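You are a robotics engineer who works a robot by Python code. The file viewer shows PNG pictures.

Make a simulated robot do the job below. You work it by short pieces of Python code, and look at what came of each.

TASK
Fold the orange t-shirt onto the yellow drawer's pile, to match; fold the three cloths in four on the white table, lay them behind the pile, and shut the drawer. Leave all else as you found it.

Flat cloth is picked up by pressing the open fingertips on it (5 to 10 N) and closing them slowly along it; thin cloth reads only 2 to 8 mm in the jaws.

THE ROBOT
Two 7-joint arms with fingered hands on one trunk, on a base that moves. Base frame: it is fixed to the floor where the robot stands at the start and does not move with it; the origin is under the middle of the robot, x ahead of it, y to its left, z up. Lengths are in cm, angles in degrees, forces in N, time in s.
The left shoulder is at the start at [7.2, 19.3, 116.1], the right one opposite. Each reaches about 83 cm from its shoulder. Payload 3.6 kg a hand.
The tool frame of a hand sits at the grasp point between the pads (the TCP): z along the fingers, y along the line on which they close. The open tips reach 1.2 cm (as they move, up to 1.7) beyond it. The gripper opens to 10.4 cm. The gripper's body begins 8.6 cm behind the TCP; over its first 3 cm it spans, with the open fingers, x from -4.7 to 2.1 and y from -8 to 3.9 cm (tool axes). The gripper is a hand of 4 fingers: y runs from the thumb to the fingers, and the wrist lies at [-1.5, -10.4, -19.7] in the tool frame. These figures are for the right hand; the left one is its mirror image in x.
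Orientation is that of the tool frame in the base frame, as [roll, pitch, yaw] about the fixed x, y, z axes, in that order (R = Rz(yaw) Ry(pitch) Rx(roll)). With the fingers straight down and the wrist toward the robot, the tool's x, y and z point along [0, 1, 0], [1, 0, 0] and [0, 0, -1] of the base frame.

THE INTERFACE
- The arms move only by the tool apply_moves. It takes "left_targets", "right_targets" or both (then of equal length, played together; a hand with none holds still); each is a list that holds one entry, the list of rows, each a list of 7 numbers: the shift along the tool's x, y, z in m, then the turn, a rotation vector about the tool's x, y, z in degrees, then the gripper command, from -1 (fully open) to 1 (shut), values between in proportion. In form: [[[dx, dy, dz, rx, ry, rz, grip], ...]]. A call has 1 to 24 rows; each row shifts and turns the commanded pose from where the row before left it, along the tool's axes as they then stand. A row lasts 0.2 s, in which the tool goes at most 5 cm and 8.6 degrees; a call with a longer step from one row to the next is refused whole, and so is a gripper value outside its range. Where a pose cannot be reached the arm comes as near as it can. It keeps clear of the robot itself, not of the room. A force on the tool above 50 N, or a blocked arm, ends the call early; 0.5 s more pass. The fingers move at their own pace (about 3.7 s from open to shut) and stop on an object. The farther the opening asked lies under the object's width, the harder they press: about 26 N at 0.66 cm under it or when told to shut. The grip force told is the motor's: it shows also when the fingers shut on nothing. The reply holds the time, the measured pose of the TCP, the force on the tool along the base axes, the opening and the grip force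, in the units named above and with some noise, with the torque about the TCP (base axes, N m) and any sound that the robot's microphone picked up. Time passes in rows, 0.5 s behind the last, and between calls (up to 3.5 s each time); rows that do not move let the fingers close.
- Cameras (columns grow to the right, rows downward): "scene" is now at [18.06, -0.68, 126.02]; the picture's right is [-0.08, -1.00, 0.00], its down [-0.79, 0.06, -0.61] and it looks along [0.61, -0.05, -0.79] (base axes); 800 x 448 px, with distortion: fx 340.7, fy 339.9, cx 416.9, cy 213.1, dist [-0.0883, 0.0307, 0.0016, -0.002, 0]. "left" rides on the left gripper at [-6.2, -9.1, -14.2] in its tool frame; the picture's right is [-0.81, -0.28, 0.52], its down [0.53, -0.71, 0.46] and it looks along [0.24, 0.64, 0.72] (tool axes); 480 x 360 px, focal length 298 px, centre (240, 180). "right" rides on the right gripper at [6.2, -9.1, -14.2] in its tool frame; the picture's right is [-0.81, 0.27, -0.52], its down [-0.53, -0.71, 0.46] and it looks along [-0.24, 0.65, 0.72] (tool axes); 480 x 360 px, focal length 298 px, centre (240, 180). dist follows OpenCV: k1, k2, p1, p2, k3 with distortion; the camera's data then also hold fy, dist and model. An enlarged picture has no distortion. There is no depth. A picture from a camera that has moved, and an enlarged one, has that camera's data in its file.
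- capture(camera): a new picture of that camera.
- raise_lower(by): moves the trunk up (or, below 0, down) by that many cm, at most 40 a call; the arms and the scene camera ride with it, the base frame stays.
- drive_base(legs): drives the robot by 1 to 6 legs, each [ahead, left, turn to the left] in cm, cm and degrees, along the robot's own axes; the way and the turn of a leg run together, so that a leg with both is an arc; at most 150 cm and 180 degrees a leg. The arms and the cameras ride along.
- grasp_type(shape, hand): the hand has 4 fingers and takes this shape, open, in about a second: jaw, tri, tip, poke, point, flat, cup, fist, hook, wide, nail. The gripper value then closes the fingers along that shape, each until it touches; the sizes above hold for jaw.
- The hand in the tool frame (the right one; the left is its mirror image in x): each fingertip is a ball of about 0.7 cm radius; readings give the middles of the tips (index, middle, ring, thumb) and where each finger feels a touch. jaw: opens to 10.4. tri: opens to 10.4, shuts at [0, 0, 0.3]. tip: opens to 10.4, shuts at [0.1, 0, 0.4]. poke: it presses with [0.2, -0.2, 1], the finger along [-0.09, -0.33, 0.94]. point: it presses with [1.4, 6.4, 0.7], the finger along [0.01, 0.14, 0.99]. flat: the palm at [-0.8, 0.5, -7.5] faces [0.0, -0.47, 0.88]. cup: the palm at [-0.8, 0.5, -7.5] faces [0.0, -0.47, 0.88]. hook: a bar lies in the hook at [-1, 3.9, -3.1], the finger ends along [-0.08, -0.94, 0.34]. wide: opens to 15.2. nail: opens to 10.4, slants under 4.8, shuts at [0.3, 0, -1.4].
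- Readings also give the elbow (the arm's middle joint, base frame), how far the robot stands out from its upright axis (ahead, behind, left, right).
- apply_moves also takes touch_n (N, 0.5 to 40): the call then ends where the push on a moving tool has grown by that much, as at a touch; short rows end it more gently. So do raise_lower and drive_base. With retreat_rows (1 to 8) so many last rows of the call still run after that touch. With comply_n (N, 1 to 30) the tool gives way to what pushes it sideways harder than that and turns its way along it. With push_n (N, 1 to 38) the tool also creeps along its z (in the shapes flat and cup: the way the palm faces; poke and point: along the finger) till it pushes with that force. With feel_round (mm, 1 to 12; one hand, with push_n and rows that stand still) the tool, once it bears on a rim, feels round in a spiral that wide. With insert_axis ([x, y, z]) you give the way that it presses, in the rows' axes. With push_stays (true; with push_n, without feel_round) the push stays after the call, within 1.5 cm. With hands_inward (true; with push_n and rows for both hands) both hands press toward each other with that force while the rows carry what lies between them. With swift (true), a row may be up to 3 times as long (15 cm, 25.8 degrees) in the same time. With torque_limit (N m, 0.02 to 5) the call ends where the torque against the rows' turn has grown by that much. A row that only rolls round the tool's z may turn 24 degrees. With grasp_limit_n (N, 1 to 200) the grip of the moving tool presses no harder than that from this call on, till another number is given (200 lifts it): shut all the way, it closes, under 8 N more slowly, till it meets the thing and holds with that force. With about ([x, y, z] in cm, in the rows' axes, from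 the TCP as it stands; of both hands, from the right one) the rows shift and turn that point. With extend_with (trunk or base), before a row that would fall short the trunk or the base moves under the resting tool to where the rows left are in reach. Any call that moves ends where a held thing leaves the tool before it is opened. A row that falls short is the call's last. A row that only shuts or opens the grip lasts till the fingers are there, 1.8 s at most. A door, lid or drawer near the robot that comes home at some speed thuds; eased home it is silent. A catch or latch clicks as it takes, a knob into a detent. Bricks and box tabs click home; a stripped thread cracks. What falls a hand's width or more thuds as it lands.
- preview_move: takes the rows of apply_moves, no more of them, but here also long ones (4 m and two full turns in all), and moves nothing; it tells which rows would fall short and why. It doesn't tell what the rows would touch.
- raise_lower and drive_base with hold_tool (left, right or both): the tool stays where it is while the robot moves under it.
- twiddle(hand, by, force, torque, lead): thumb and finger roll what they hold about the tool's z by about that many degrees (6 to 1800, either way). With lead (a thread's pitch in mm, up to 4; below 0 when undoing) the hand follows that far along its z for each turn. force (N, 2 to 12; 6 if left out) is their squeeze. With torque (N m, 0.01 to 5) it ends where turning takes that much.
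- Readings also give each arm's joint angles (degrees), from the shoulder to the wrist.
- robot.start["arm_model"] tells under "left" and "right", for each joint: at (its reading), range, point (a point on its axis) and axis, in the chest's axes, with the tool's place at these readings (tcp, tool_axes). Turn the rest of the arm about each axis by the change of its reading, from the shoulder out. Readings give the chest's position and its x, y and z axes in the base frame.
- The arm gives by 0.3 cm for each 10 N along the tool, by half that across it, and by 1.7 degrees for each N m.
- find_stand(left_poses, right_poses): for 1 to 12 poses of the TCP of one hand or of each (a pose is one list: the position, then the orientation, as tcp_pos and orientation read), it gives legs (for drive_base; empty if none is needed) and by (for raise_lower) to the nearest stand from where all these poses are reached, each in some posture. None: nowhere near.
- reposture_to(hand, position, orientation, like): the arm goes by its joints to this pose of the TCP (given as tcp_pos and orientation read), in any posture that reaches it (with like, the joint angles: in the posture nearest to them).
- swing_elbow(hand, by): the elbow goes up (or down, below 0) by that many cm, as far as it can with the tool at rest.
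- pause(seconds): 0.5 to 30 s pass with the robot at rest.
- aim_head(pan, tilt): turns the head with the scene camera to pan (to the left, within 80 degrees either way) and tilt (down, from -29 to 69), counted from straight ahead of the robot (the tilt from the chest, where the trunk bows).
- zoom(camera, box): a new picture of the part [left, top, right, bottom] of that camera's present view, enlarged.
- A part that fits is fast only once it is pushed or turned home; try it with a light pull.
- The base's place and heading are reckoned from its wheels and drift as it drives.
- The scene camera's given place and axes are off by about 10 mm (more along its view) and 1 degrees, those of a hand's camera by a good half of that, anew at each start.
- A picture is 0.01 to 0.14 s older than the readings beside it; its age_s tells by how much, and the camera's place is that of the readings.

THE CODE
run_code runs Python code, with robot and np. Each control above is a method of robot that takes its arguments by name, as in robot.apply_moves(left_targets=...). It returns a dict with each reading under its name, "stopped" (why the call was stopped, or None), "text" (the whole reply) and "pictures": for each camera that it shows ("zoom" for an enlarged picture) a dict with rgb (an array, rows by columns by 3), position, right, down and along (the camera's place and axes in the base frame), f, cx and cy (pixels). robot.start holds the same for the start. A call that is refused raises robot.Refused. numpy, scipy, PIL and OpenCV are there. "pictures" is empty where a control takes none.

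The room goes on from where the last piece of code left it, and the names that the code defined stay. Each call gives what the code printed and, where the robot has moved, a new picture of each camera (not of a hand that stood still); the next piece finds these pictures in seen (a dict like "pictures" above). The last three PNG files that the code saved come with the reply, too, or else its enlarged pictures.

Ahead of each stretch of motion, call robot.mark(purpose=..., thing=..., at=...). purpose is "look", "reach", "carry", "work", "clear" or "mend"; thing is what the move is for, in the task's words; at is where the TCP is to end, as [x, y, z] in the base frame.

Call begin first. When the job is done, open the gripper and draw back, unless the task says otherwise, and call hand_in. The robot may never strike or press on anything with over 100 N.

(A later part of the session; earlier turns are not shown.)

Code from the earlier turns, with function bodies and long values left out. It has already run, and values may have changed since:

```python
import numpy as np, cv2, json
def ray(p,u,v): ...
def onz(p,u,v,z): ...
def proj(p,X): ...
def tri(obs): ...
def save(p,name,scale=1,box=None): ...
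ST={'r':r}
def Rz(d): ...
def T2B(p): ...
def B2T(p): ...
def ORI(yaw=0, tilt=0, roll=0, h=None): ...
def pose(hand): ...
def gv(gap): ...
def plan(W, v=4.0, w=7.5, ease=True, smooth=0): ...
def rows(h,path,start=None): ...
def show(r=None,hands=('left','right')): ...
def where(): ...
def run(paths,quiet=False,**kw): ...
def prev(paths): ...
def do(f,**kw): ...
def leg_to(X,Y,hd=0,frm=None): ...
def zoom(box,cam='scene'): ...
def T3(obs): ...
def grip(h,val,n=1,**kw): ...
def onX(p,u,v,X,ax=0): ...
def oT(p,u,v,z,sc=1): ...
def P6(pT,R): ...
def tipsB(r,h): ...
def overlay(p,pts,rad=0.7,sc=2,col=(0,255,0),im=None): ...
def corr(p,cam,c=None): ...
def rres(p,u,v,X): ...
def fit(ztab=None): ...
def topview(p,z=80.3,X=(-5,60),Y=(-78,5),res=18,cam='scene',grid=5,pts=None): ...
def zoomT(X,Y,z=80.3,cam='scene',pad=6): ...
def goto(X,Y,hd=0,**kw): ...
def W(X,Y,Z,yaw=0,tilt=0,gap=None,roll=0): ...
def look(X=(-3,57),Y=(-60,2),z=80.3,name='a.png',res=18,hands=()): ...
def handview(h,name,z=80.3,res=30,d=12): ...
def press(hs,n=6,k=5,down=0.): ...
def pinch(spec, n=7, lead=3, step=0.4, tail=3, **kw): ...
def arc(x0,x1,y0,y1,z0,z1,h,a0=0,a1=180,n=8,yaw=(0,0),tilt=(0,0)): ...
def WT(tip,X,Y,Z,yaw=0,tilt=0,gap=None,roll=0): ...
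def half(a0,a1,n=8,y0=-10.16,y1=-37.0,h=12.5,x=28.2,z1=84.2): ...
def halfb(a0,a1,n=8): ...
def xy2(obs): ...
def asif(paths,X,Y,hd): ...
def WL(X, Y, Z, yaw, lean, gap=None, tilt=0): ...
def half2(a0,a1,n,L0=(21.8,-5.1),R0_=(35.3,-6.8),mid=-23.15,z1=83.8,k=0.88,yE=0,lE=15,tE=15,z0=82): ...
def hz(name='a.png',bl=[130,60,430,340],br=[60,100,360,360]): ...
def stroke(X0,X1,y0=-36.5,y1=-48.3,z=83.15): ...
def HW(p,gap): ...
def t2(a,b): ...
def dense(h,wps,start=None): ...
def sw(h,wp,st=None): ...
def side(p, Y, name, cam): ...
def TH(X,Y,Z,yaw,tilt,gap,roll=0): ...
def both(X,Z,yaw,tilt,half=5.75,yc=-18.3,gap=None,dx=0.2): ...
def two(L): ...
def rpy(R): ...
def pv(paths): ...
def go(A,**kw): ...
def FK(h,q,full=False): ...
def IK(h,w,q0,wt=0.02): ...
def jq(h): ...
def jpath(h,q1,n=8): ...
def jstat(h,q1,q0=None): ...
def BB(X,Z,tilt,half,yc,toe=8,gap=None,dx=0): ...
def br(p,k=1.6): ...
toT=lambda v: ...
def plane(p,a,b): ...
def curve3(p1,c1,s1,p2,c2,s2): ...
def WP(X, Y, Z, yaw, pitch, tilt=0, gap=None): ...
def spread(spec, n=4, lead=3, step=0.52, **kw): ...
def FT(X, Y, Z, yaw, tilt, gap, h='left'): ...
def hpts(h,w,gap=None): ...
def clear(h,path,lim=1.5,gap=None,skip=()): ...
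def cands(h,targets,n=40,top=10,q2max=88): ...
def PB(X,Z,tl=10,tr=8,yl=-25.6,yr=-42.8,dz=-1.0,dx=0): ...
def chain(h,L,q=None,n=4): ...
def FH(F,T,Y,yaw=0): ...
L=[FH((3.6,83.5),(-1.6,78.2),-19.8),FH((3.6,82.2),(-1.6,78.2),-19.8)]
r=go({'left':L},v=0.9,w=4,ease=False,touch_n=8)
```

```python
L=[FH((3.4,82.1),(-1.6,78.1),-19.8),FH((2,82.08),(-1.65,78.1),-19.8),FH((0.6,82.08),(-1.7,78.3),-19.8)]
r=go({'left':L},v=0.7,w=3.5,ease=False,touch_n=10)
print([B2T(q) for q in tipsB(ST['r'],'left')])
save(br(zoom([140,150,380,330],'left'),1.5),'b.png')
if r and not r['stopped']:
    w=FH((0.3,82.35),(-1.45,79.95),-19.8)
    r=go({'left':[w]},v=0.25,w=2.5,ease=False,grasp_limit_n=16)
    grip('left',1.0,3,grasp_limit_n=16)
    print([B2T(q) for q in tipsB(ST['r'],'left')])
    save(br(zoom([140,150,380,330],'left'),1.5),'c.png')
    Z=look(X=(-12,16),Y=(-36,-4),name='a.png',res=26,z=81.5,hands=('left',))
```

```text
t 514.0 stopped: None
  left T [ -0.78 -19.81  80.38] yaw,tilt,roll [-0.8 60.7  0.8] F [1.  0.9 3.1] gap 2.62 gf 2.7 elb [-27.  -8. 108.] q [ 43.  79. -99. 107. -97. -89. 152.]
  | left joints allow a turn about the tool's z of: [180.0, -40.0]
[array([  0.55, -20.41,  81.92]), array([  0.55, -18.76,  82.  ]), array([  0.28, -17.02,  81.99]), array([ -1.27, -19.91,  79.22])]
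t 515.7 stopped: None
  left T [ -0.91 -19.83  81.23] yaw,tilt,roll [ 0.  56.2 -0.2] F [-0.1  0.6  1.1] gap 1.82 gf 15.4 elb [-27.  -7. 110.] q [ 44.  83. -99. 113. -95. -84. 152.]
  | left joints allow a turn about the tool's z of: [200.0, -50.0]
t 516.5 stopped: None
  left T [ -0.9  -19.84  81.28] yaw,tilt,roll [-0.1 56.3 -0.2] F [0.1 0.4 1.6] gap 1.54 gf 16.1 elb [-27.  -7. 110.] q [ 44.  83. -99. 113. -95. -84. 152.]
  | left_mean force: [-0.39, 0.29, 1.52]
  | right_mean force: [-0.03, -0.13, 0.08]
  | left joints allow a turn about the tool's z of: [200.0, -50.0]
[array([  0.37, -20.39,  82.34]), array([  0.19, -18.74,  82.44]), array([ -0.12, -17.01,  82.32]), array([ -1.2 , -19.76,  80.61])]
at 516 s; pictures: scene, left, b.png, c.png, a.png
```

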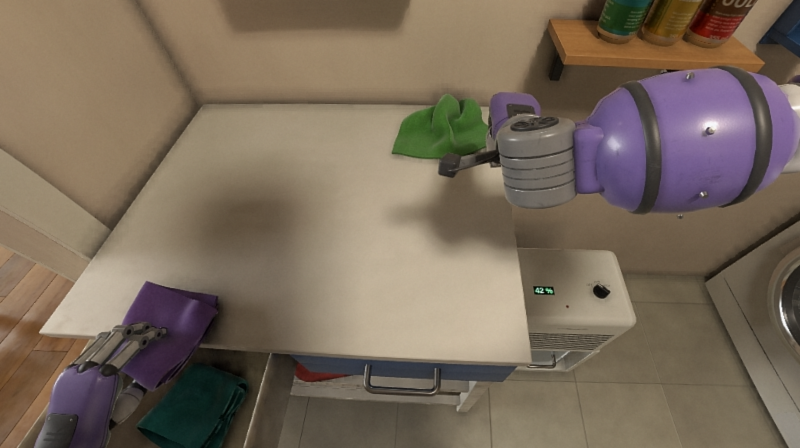

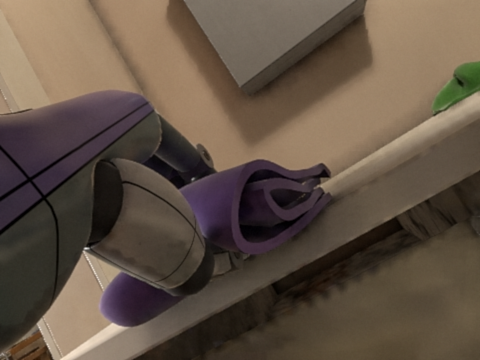

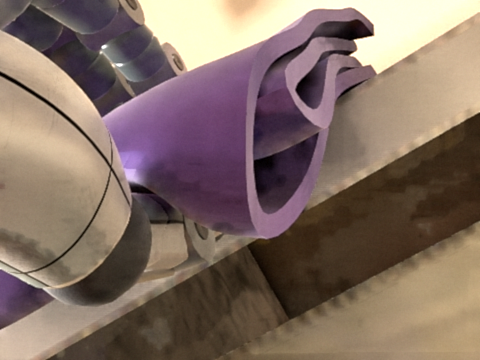

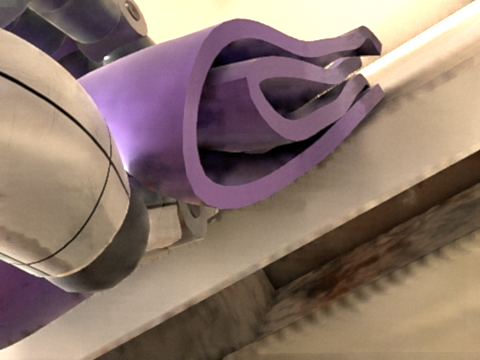

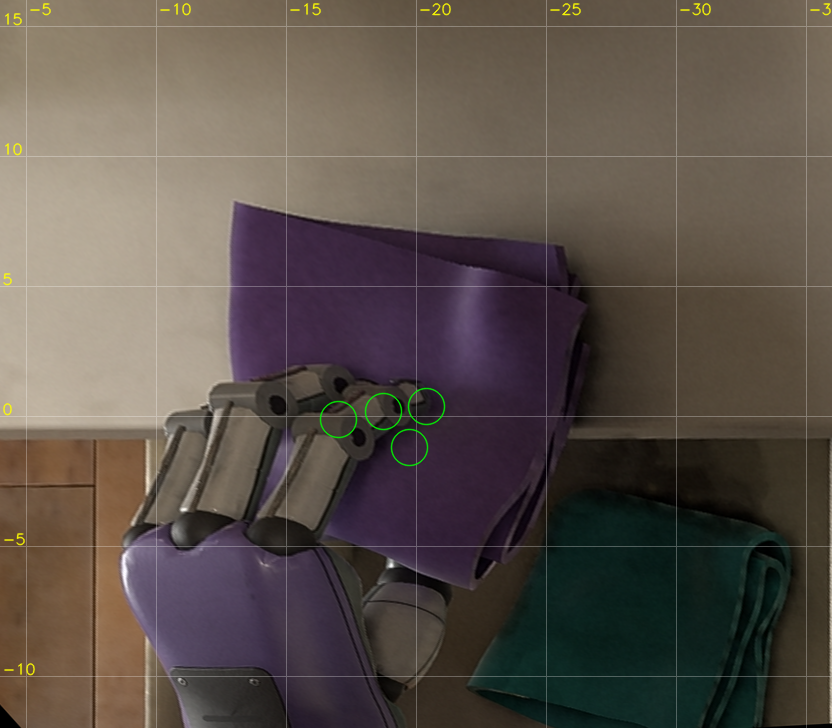

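```python
L=[W(-2,-19.8,82.4,0,55),W(-6.5,-19.8,82.6,-1,52),W(-10,-19.7,81,-2,48),W(-9,-19.7,77,-3,42)]
L2=[W(-6.5,-19.7,73.5,-3,38),W(-7.5,-19.7,70.6,-3,33),W(-9.3,-19.7,68.8,-3,27)]
print(clear('left',L[1:]+L2,1.5,gap=1.5))
print(pv({'left':[(a,b,1.) for a,b,_ in L+L2]}))
robot.mark(purpose='carry',thing='purple cloth',at=T2B([-9.3,-19.7,68.8]).tolist())
r=go({'left':L},v=1.8,w=4,smooth=1)
do(robot.aim_head,pan=45,tilt=66)
save(br(robot.capture(camera='left')['pictures']['left'],1.5),'c.png')
```

```text
{('thB', 'pile'): (0.1, 5), ('thB2', 'pile'): (0.5, 5)}
every row is in reach
t 518.9 stopped: None
  left T [ -8.99 -19.73  77.03] yaw,tilt,roll [-2.7 41.7 -0.3] F [-0.5  0.1 -0.1] gap 1.32 gf 16.0 elb [-29.  -7. 112.] q [  36.   87. -103.  113.  -96.  -80.  153.]
  | left joints allow a turn about the tool's z of: [200.0, -50.0]
at 521 s; pictures: scene, left, c.png
```

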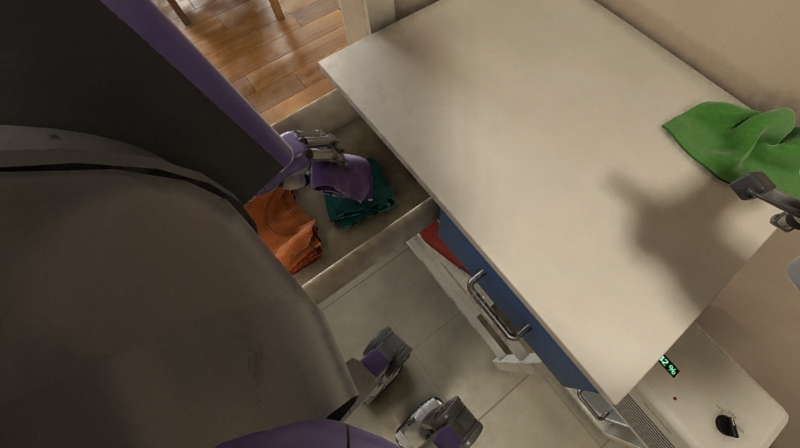

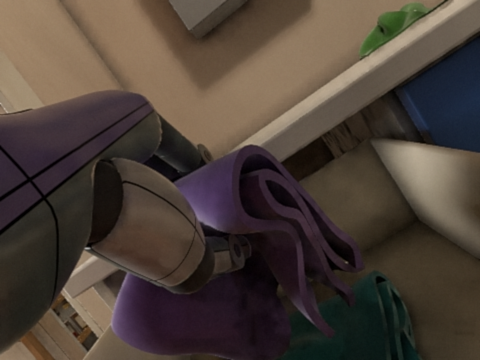

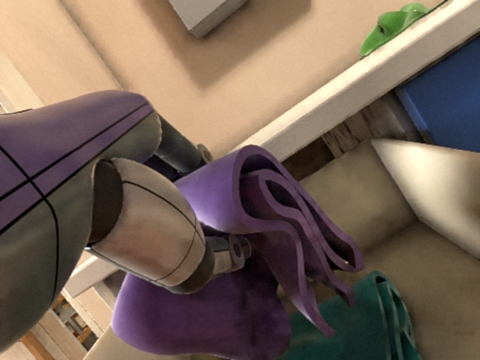

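```python
Z=zoom([270,110,430,240]);save(br(Z,1.8),'a.png')
pl=robot.capture(camera='left')['pictures']['left']
save(np.clip(topview(Z,66,(-22,6),(-36,-4),26)*1.8,0,255).astype(np.uint8),'b.png')
```

```text
at 521 s; pictures: a.png, b.png
```

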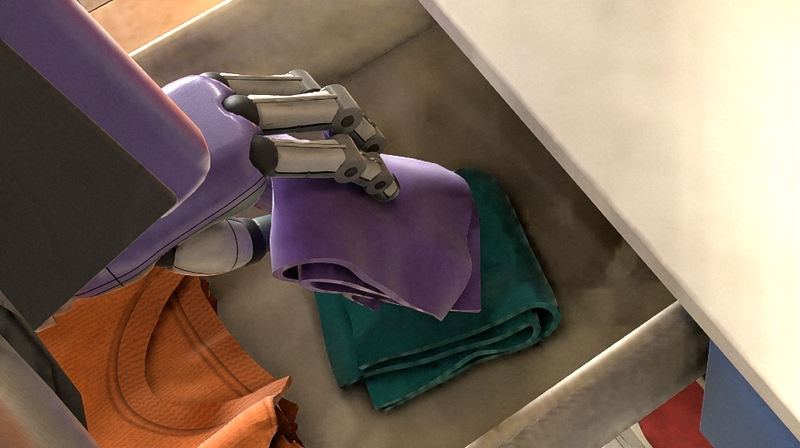

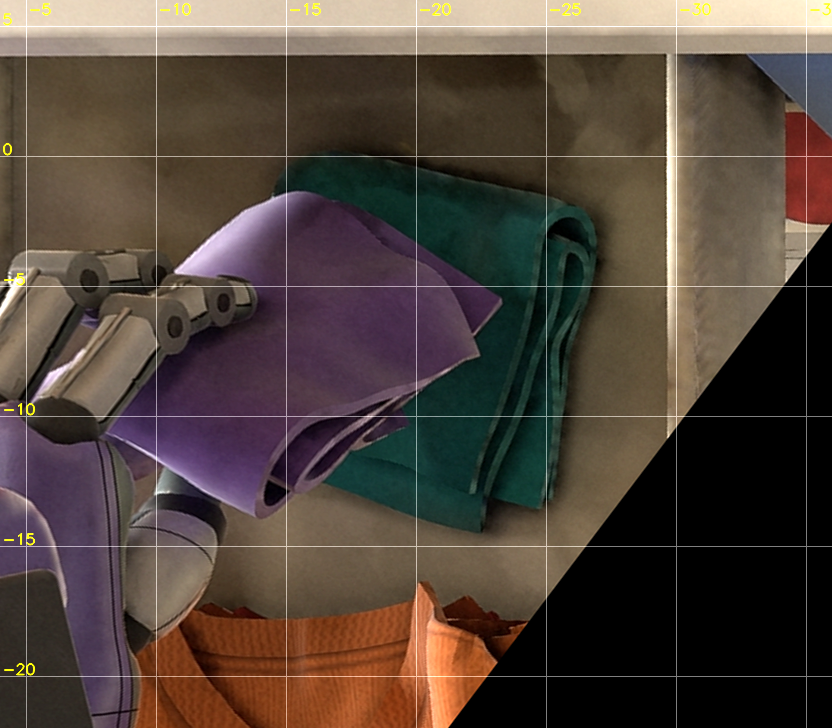

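```python
L=[W(-4.6,-19.7,75.3,-3,44),W(-3.2,-19.7,73.6,-3,46),W(-5.0,-19.6,72.2,-3,44),W(-7.0,-19.5,70.8,-3,39)]
print(clear('left',L,1.5,gap=1.3))
r=go({'left':L},v=1.2,w=4,touch_n=8)
Z=zoom([290,120,430,240]);save(br(Z,1.8),'a.png')
save(br(robot.capture(camera='left')['pictures']['left'],1.6),'c.png',scale=1.6)
```

```text
{('thB2', 'pile'): (1.2, 3)}
t 525.7 stopped: None
  left T [ -6.96 -19.39  70.78] yaw,tilt,roll [-3.1 39.3  0.3] F [-0.4 -0.   0.2] gap 1.26 gf 15.5 elb [-27.  -8. 107.] q [  40.   78. -104.  102.  -92.  -76.  155.]
  | left joints allow a turn about the tool's z of: [90.0, -50.0]
at 526 s; pictures: scene, left, a.png, c.png
```

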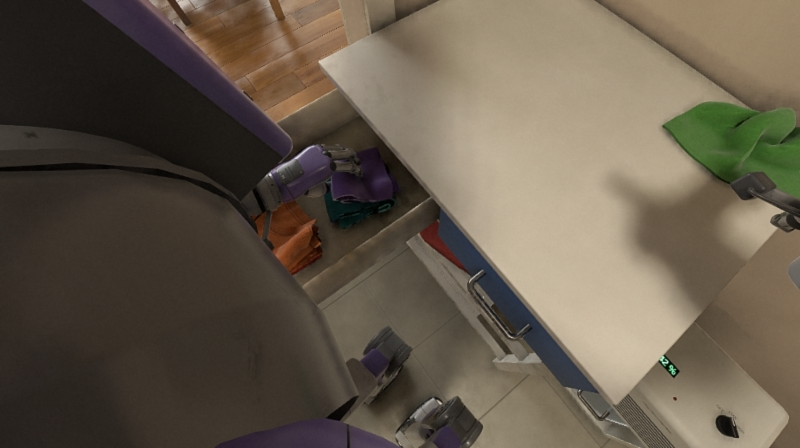

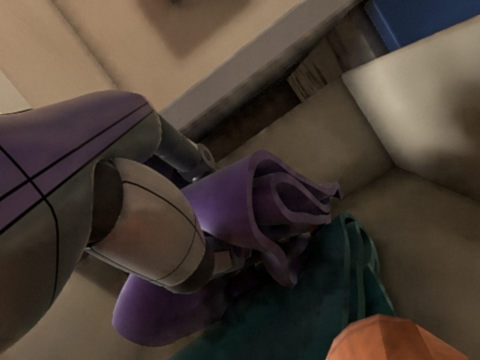

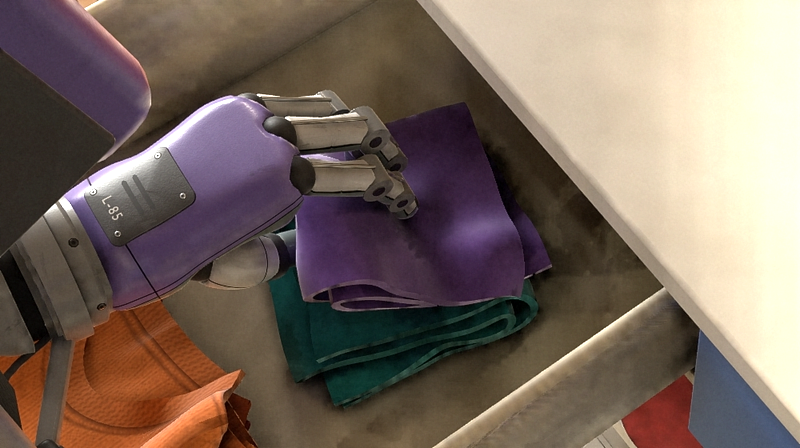

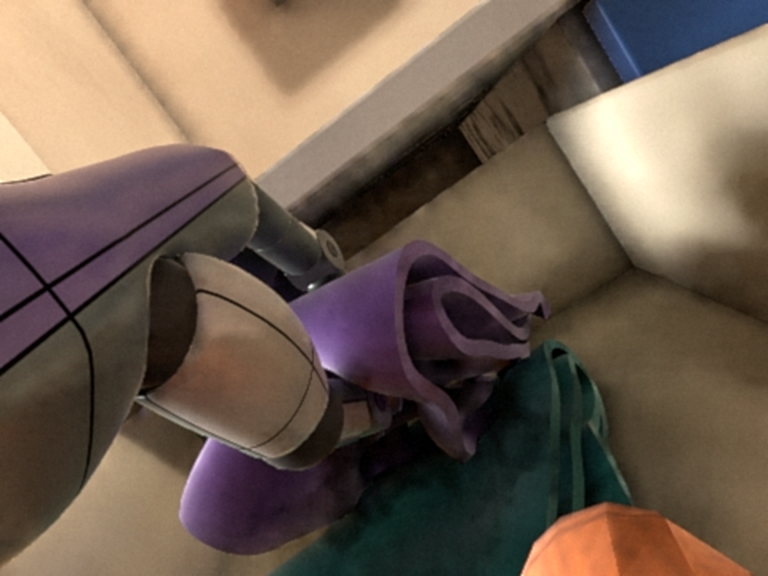

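```python
L=[W(-8.7,-19.4,69.9,-3,34),W(-9.9,-19.3,68.7,-3,26)]
print(clear('left',L,1.5,gap=1.3))
r=go({'left':L},v=1.0,w=3.5,touch_n=8)
Z=zoom([290,120,430,240]);save(br(Z,1.8),'a.png')
save(br(zoom([120,120,400,330],'left'),2.0),'c.png',scale=1.6)
save(np.clip(topview(Z,68,(-22,6),(-36,-4),26)*1.8,0,255).astype(np.uint8),'b.png')
```

```text
{('thB', 'pile'): (-0.4, 1), ('thB2', 'pile'): (0.5, 1)}
t 527.8 stopped: None
  left T [ -9.88 -19.4   68.73] yaw,tilt,roll [-2.7 25.8 -0.1] F [-0.1  0.3 -0.1] gap 1.2 gf 15.9 elb [-28.  -7. 109.] q [  40.   82. -104.  108.  -86.  -64.  152.]
  | left joints allow a turn about the tool's z of: [70.0, -200.0]
at 528 s; pictures: scene, left, a.png, c.png, b.png
```

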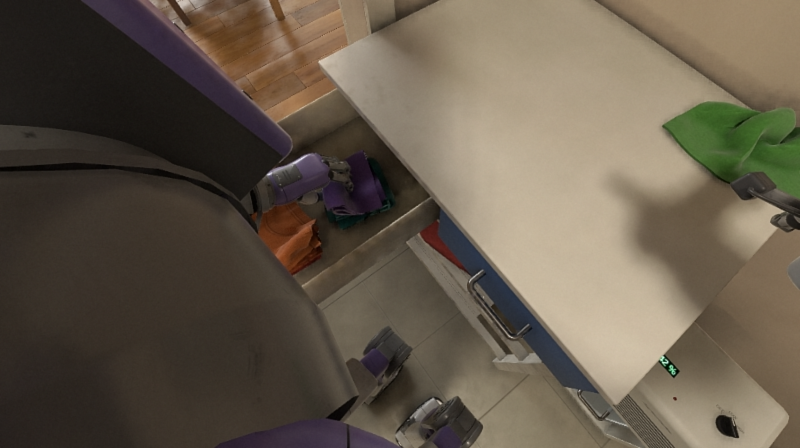

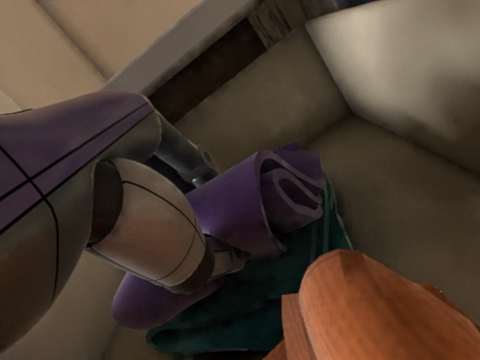

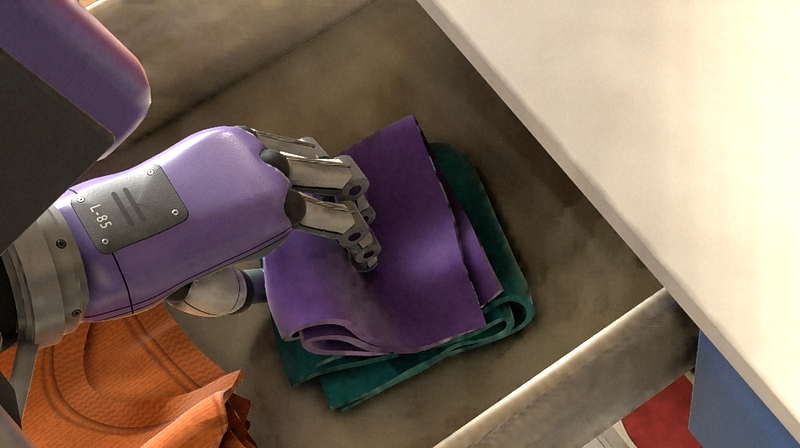

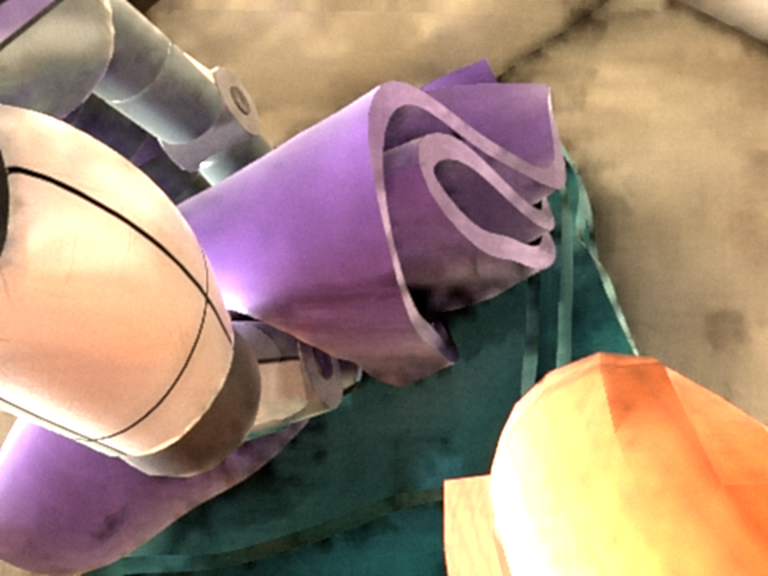

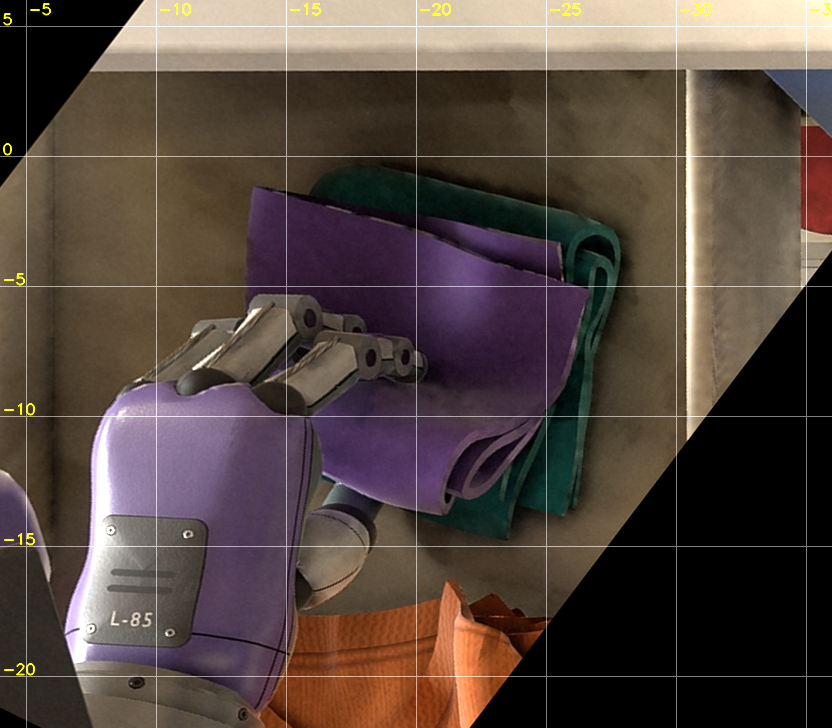

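```python
print([B2T(q) for q in tipsB(ST['r'],'left')])
L=[FH((-8.8,69.2),(-12.4,67.9),-19.3,-3),FH((-8.9,69.1),(-14,68.1),-19.3,-3),FH((-9.0,69.2),(-15.4,68.8),-19.3,-3)]
L2=[FH((-9.0,71.5),(-15.5,71.0),-19.3,-3),W(-11.5,-19.3,76,-4,14,5)]
print(clear('left',L+L2,1.5))
robot.mark(purpose='clear',thing='purple cloth',at=T2B([-11.5,-19.3,76]).tolist())
r=go({'left':L},v=0.4,w=2.6,ease=False,touch_n=8,grasp_limit_n=200)
save(br(zoom([120,120,400,330],'left'),2.0),'c.png',scale=1.6)
if r and not r['stopped']:
    r=go({'left':L2},v=1.8,w=4)
Z=zoom([290,120,430,240]);save(br(Z,1.8),'a.png')
save(br(robot.capture(camera='left')['pictures']['left'],1.8),'b.png',scale=1.6)
```

```text
[array([ -8.54, -20.07,  68.97]), array([ -8.41, -18.33,  69.04]), array([ -8.83, -16.75,  69.23]), array([-10.5 , -19.45,  68.21])]
{('thJ', 'pile'): (-0.5, 2), ('thB', 'pile'): (-0.2, 0), ('thB2', 'pile'): (1.2, 0), ('th', 'pile'): (0.9, 3)}
t 530.4 stopped: None
  left T [-12.21 -19.4   69.23] yaw,tilt,roll [-3.   4.7 -0.1] F [-0.3  0.1 -0.3] gap 4.74 gf 0.0 elb [-29.  -7. 115.] q [ 44.  92. -99. 121. -64. -39. 134.]
  | left joints allow a turn about the tool's z of: [30.0, -150.0]
t 531.9 stopped: None
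  left T [-11.55 -19.37  76.05] yaw,tilt,roll [-4.  14.   0.1] F [-0.6 -0.1 -0.2] gap 4.96 gf 0.0 elb [-30.  -7. 120.] q [  43.  102. -100.  128.  -79.  -46.  144.]
  | left joints allow a turn about the tool's z of: [140.0, -70.0]
at 532 s; pictures: scene, left, c.png, a.png, b.png
```

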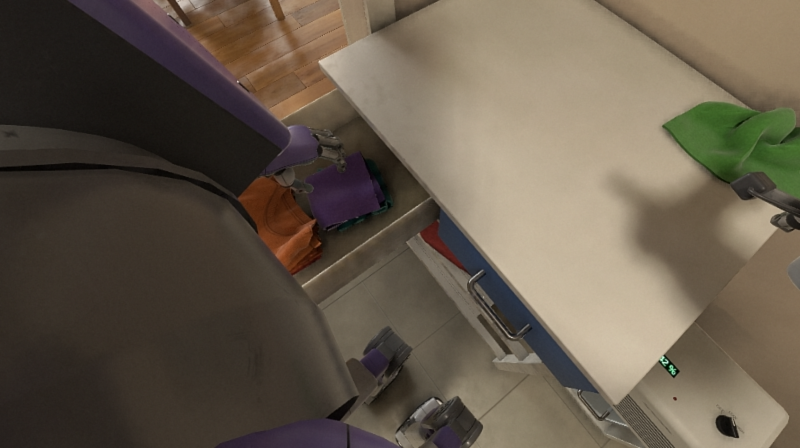

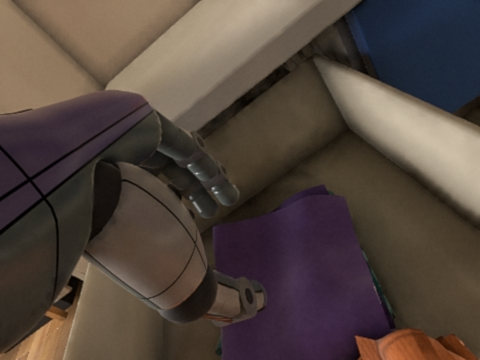

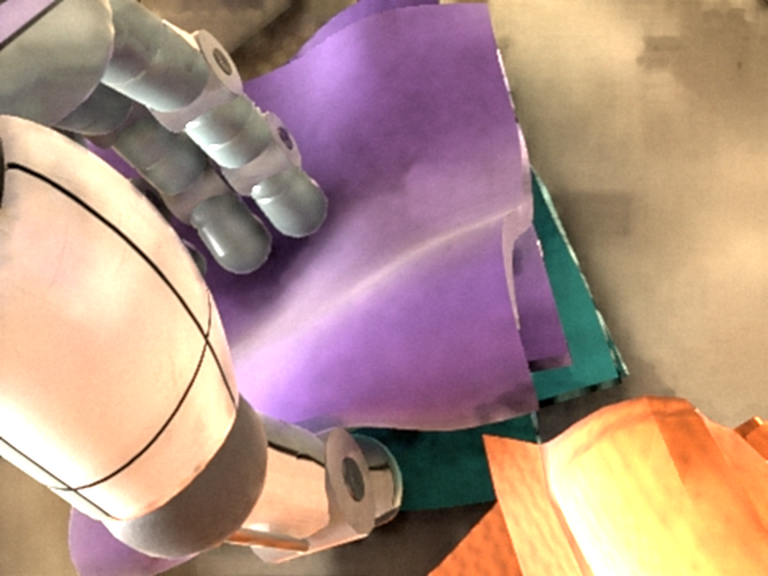

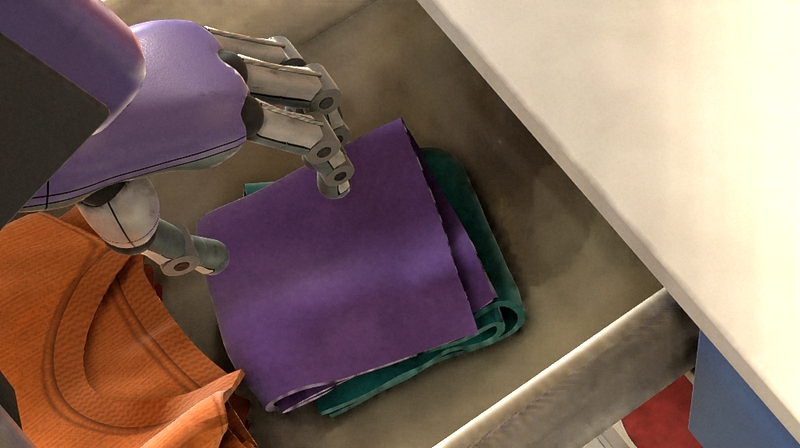

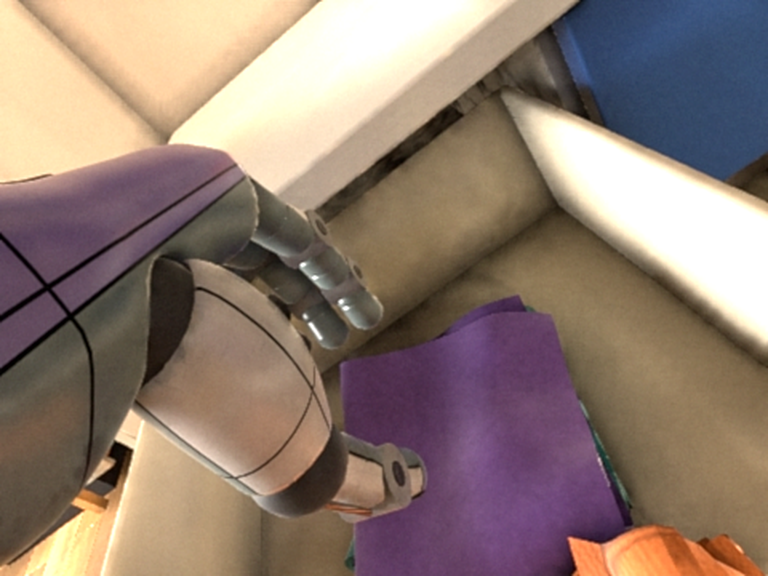

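```python
save(np.clip(topview(Z,67.5,(-24,6),(-36,-4),24)*1.8,0,255).astype(np.uint8),'c.png')
robot.mark(purpose='look',thing='green cloth',at=ST['r']['left_tcp_pos'])
do(robot.aim_head,pan=-8,tilt=48)
Z=look(X=(30,62),Y=(-76,-42),name='a.png',res=28,z=80.4)
p=zoom([0,90,240,270],'right');save(br(p,1.7),'b.png',scale=1.7)
```

```text
at 533 s; pictures: scene, c.png, a.png, b.png
```

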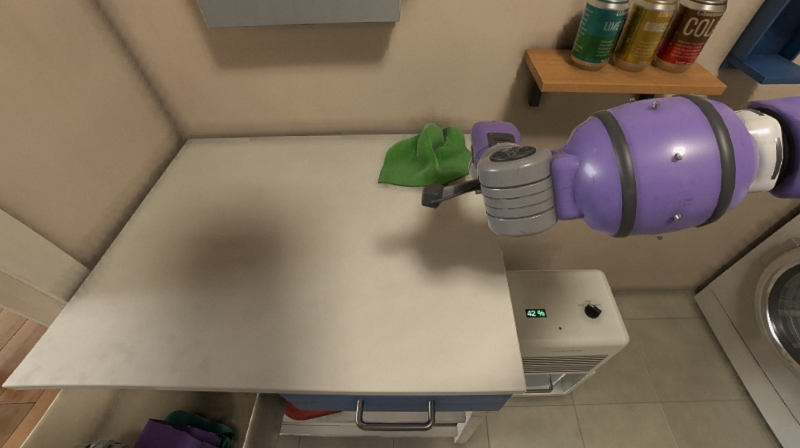

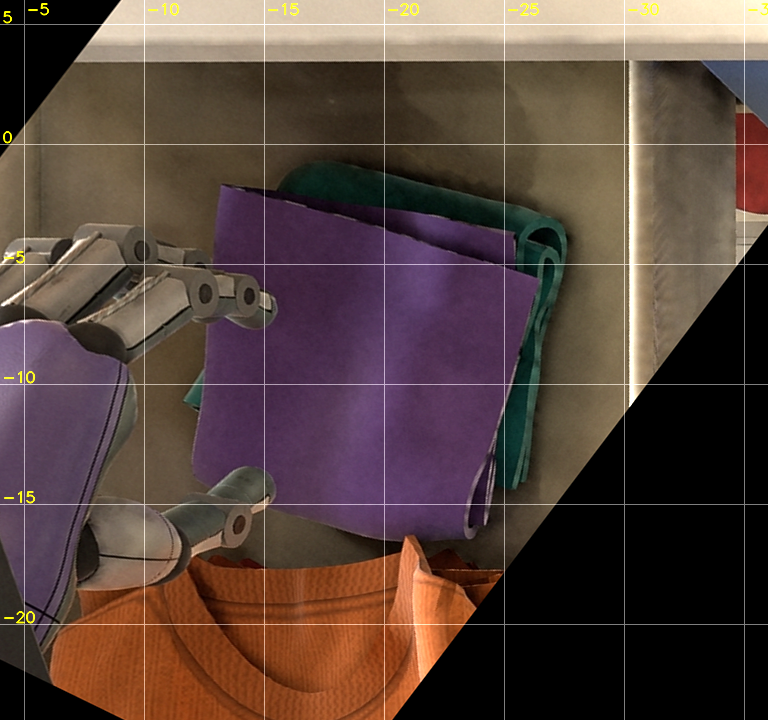

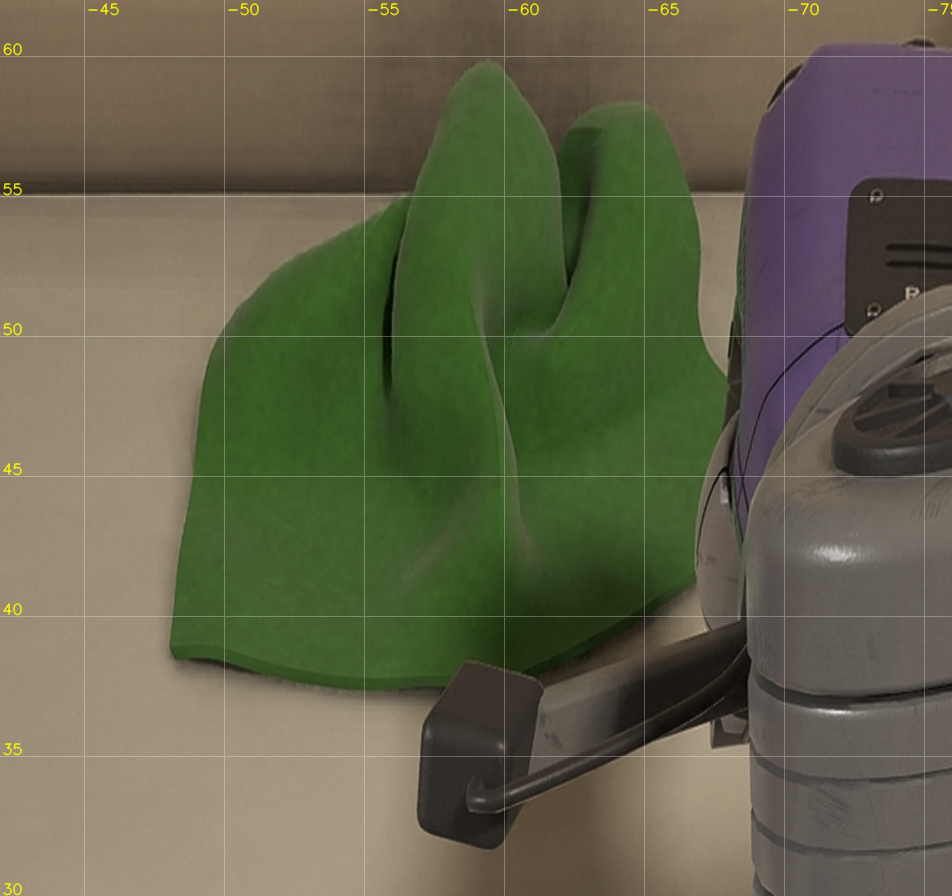

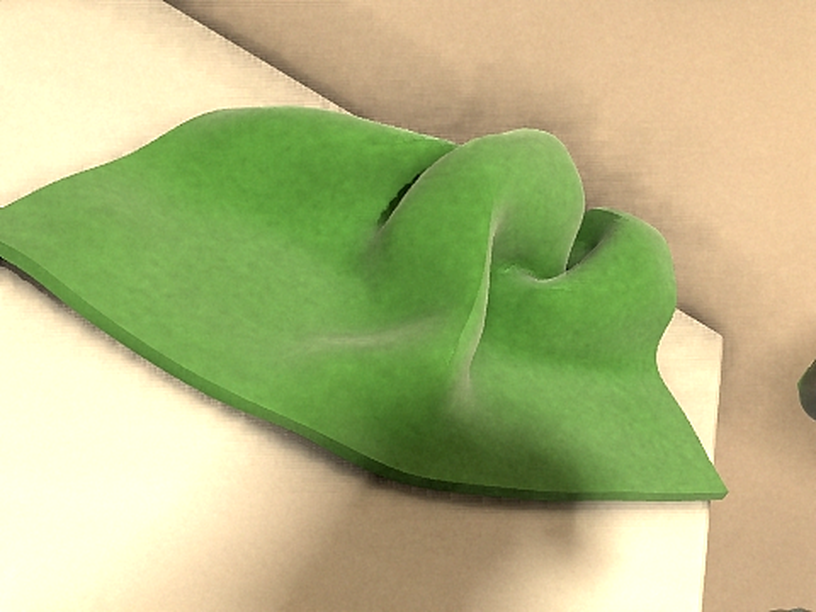

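```python
Z=zoom([480,20,740,166]);save(Z,'a.png')
pr=robot.capture(camera='right')['pictures']['right']
Zr=zoom([0,90,240,270],'right')
save(np.clip(topview(Zr,80.4,(30,62),(-76,-42),28,cam='right')*1.5,0,255).astype(np.uint8),'b.png')
S=robot.capture(camera='scene')['pictures']['scene'];q=corr(S,'scene')
for X in (55.5,56.5,57.5): print(X,onX(q,526,50,X),onX(q,529,107,X))
```

```text
55.5 [ 55.5  -77.5  100.15] [ 55.5  -80.87  87.44]
56.5 [ 56.5  -77.81  99.73] [ 56.5  -81.24  86.83]
57.5 [ 57.5  -78.12  99.31] [ 57.5  -81.6   86.22]
at 533 s; pictures: a.png, b.png
```

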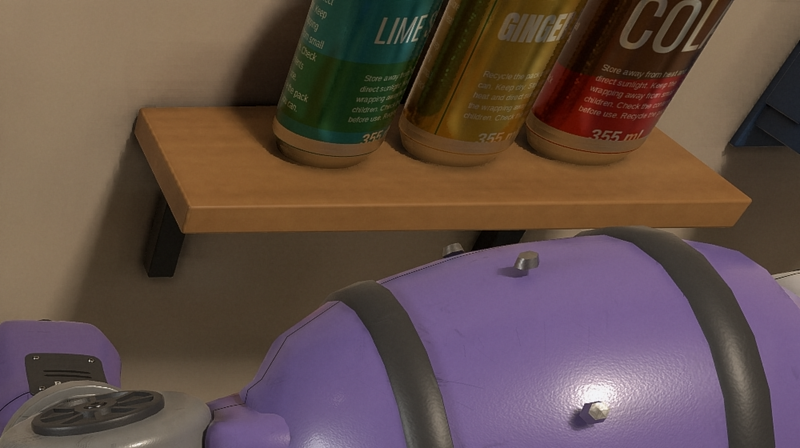

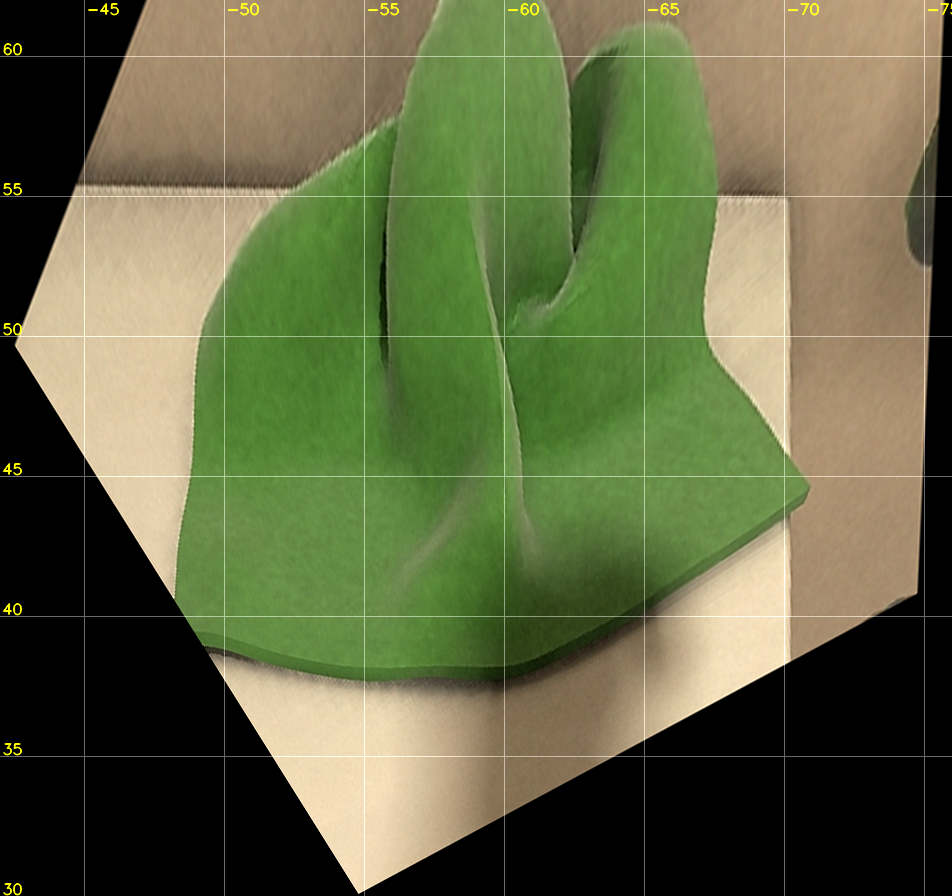

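```python
q=corr(Z,'scene');print(oT(q,140,108,99.9),oT(q,186,206,99.9),oT(q,750,201,99.9),oT(q,335,160,99.9))
Z2=zoom([365,120,485,200]);save(br(Z2,1.4),'a.png',scale=1.3)
save(br(zoom([0,120,100,220],'right'),1.7),'b.png',scale=1.7)
print(robot.start['arm_model']['left']['point'])
```

```text
[ 56.56 -77.69  99.9 ] [ 42.85 -77.53  99.9 ] [  42.8  -110.65   99.9 ] [ 48.54 -88.3   99.9 ]
[[2.0, 12.46, 0.0], [2.0, 19.26, 0.0], [2.07, 23.03, -8.57], [5.13, 32.26, -28.34], [12.88, 31.16, -22.68], [24.48, 26.59, -7.57], [29.49, 26.59, -9.84]]
at 533 s; pictures: a.png, b.png
```

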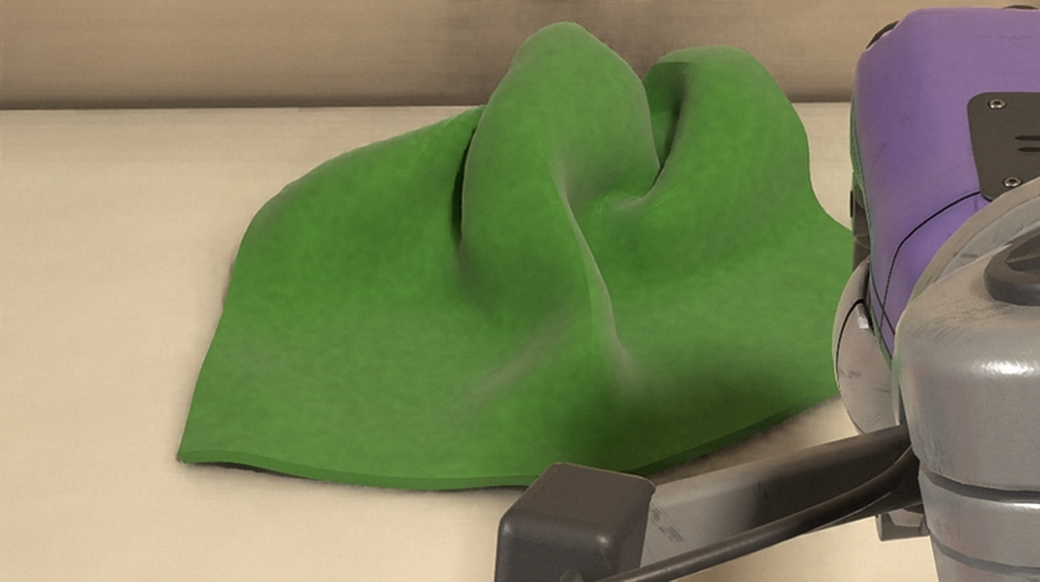

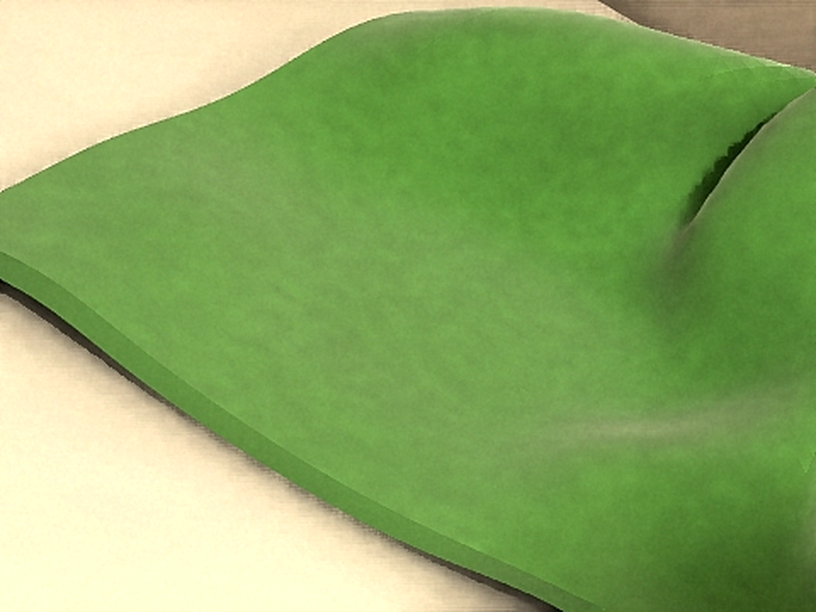

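```python
def one(h,L): return pv({h:[(a,b,-1.) for a,b,_ in L]})
for t in (0,3):
    wr=W(45.0,-65.6,81.4,25,t,3.8);print(sw('right',[wr]),one('right',[W(40,-66,88,15,10),wr]))
wl=W(41.5,-52.2,81.4,-8,2,3.8);print(sw('left',[wl]),one('left',[W(-11,-19.5,84,-6,22),W(0,-22,89,-15,28),W(15,-32,90,-15,22),W(30,-45,88,-12,12),wl]))
print(robot.find_stand(left_poses=[list(wl[0])+list(rpy(wl[1]))],right_poses=[list(wr[0])+list(rpy(wr[1]))])['text'])
```

```text
[57.4] every row is in reach
[56.7] every row is in reach
[58.6] every row is in reach
legs: [[0.0, -7.5, 0.0]]
by: -30.0
at 533 s; pictures: scene
```

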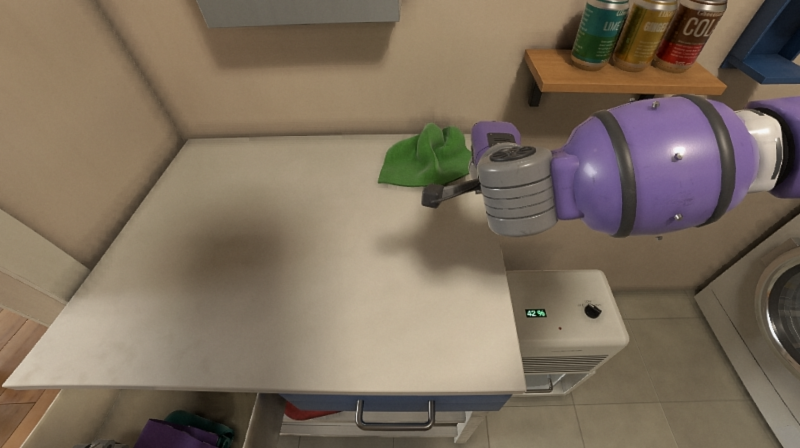

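```python
robot.mark(purpose='reach',thing='green cloth',at=T2B([41.5,-52.2,81.4]).tolist())
A={'left':[W(-10.5,-19.6,84.5,-6,24,4.5),W(0,-22,88.5,-15,30,4),W(14,-30,89,-20,24,3.8),W(27,-40,87.5,-22,16,3.8)],
   'right':[W(29,-66,92,-5,25),W(30,-66,91.7,-3,24),W(34,-66,90,5,18),W(40,-66,87,17,10,3.8)]}
r=go(A,smooth=1)
save(br(zoom([180,40,480,265],'left'),1.5),'a.png',scale=1.7)
save(br(robot.capture(camera='right')['pictures']['right'],1.5),'b.png',scale=1.7)
```

```text
t 537.1 stopped: None
  left T [ 26.94 -40.16  87.59] yaw,tilt,roll [-22.2  16.    0.1] F [-0.2  0.5  0.2] gap 3.92 gf 0.0 elb [ -9. -15. 102.] q [ 76.  46. -58. 108.  39. -49.  30.]
  right T [ 39.97 -66.01  87.03] yaw,tilt,roll [16.8 10.2  0.1] F [-0.1 -0.5  0.3] gap 3.96 gf 0.0 elb [  9. -90. 116.] q [ 121.   41. -116.   86.   46.  -34.   68.]
  | left joints allow a turn about the tool's z of: [190.0, -130.0]
  | right joints allow a turn about the tool's z of: [120.0, -10.0]
at 537 s; pictures: scene, right, left, a.png, b.png
```

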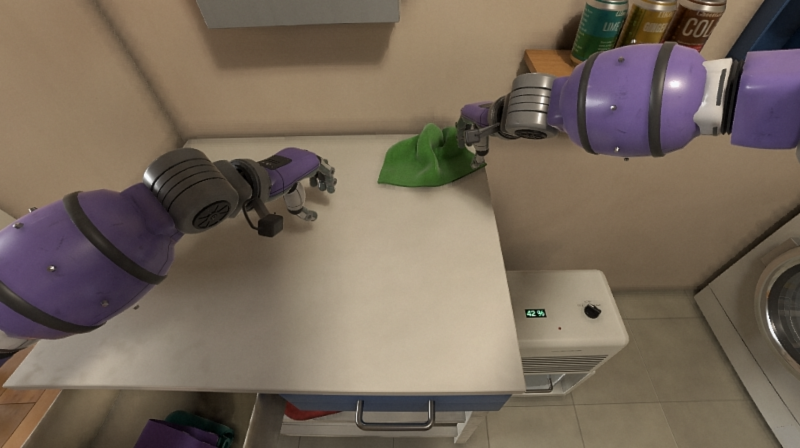

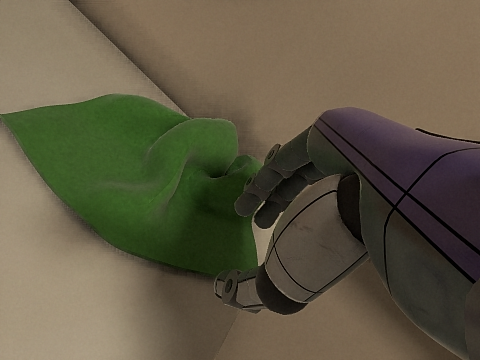

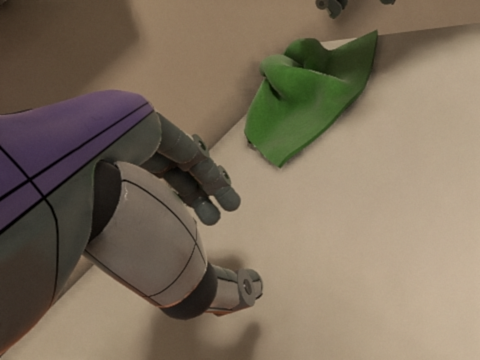

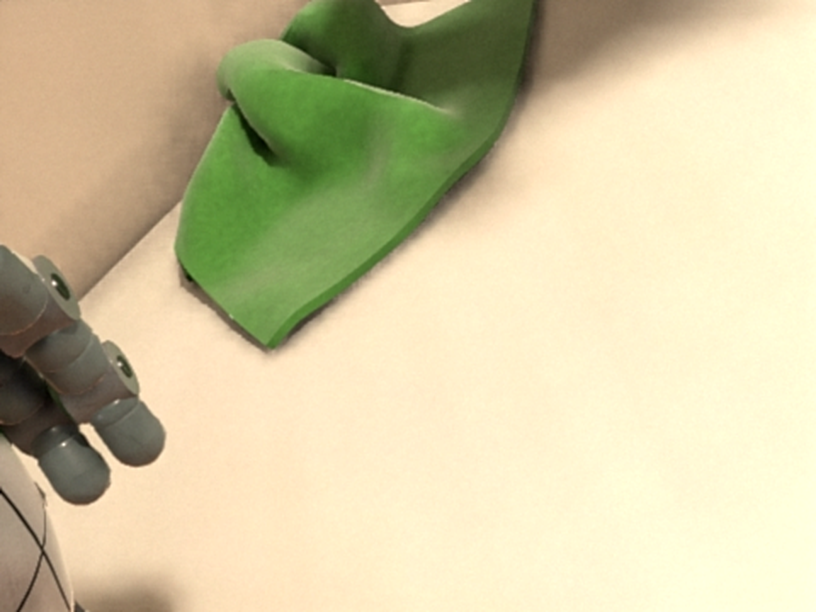

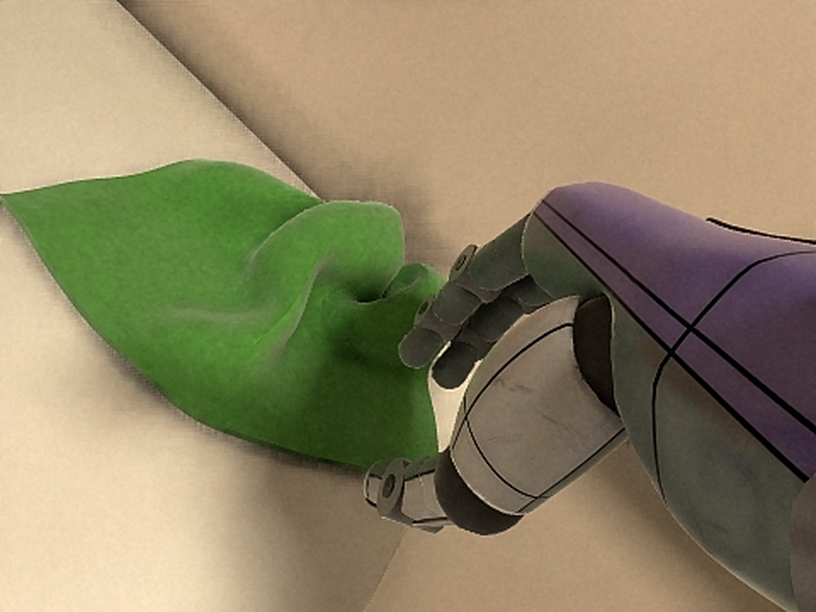

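```python
A={'left':[W(37,-48.5,86.5,-14,7,3.8),W(41.5,-52.1,84.3,-8,2,3.8),W(41.7,-52.2,82.2,-8,1.5,3.8)],
   'right':[W(42.6,-65.8,86,22,5,3.8),W(44.6,-65.6,84.3,26,2,3.8),W(44.7,-65.6,82.2,26,1.5,3.8)]}
r=go(A,v=[3.5,2.5,1.2],touch_n=None) if False else go(A,v=[3.5,2.5,1.2])
handview('left','a.png',d=9,res=36);handview('right','b.png',d=9,res=36)
```

```text
t 539.5 stopped: None
  left T [ 41.74 -52.12  82.17] yaw,tilt,roll [-8.1  1.8 -0.2] F [-0.2  0.4  0. ] gap 3.92 gf 0.0 elb [  5. -37. 105.] q [ 95.  -2. -66.  39.  40. -51.  28.]
  right T [ 44.73 -65.54  82.14] yaw,tilt,roll [26.2  1.4  0.2] F [ 0.1 -1.1  0.3] gap 3.96 gf 0.1 elb [ 11. -83. 112.] q [ 113.   26. -114.   51.   98.  -29.    9.]
  | left joints allow a turn about the tool's z of: [20.0, -30.0]
  | right joints allow a turn about the tool's z of: [0.0, 0.0]
at 540 s; pictures: scene, right, left, a.png, b.png
```

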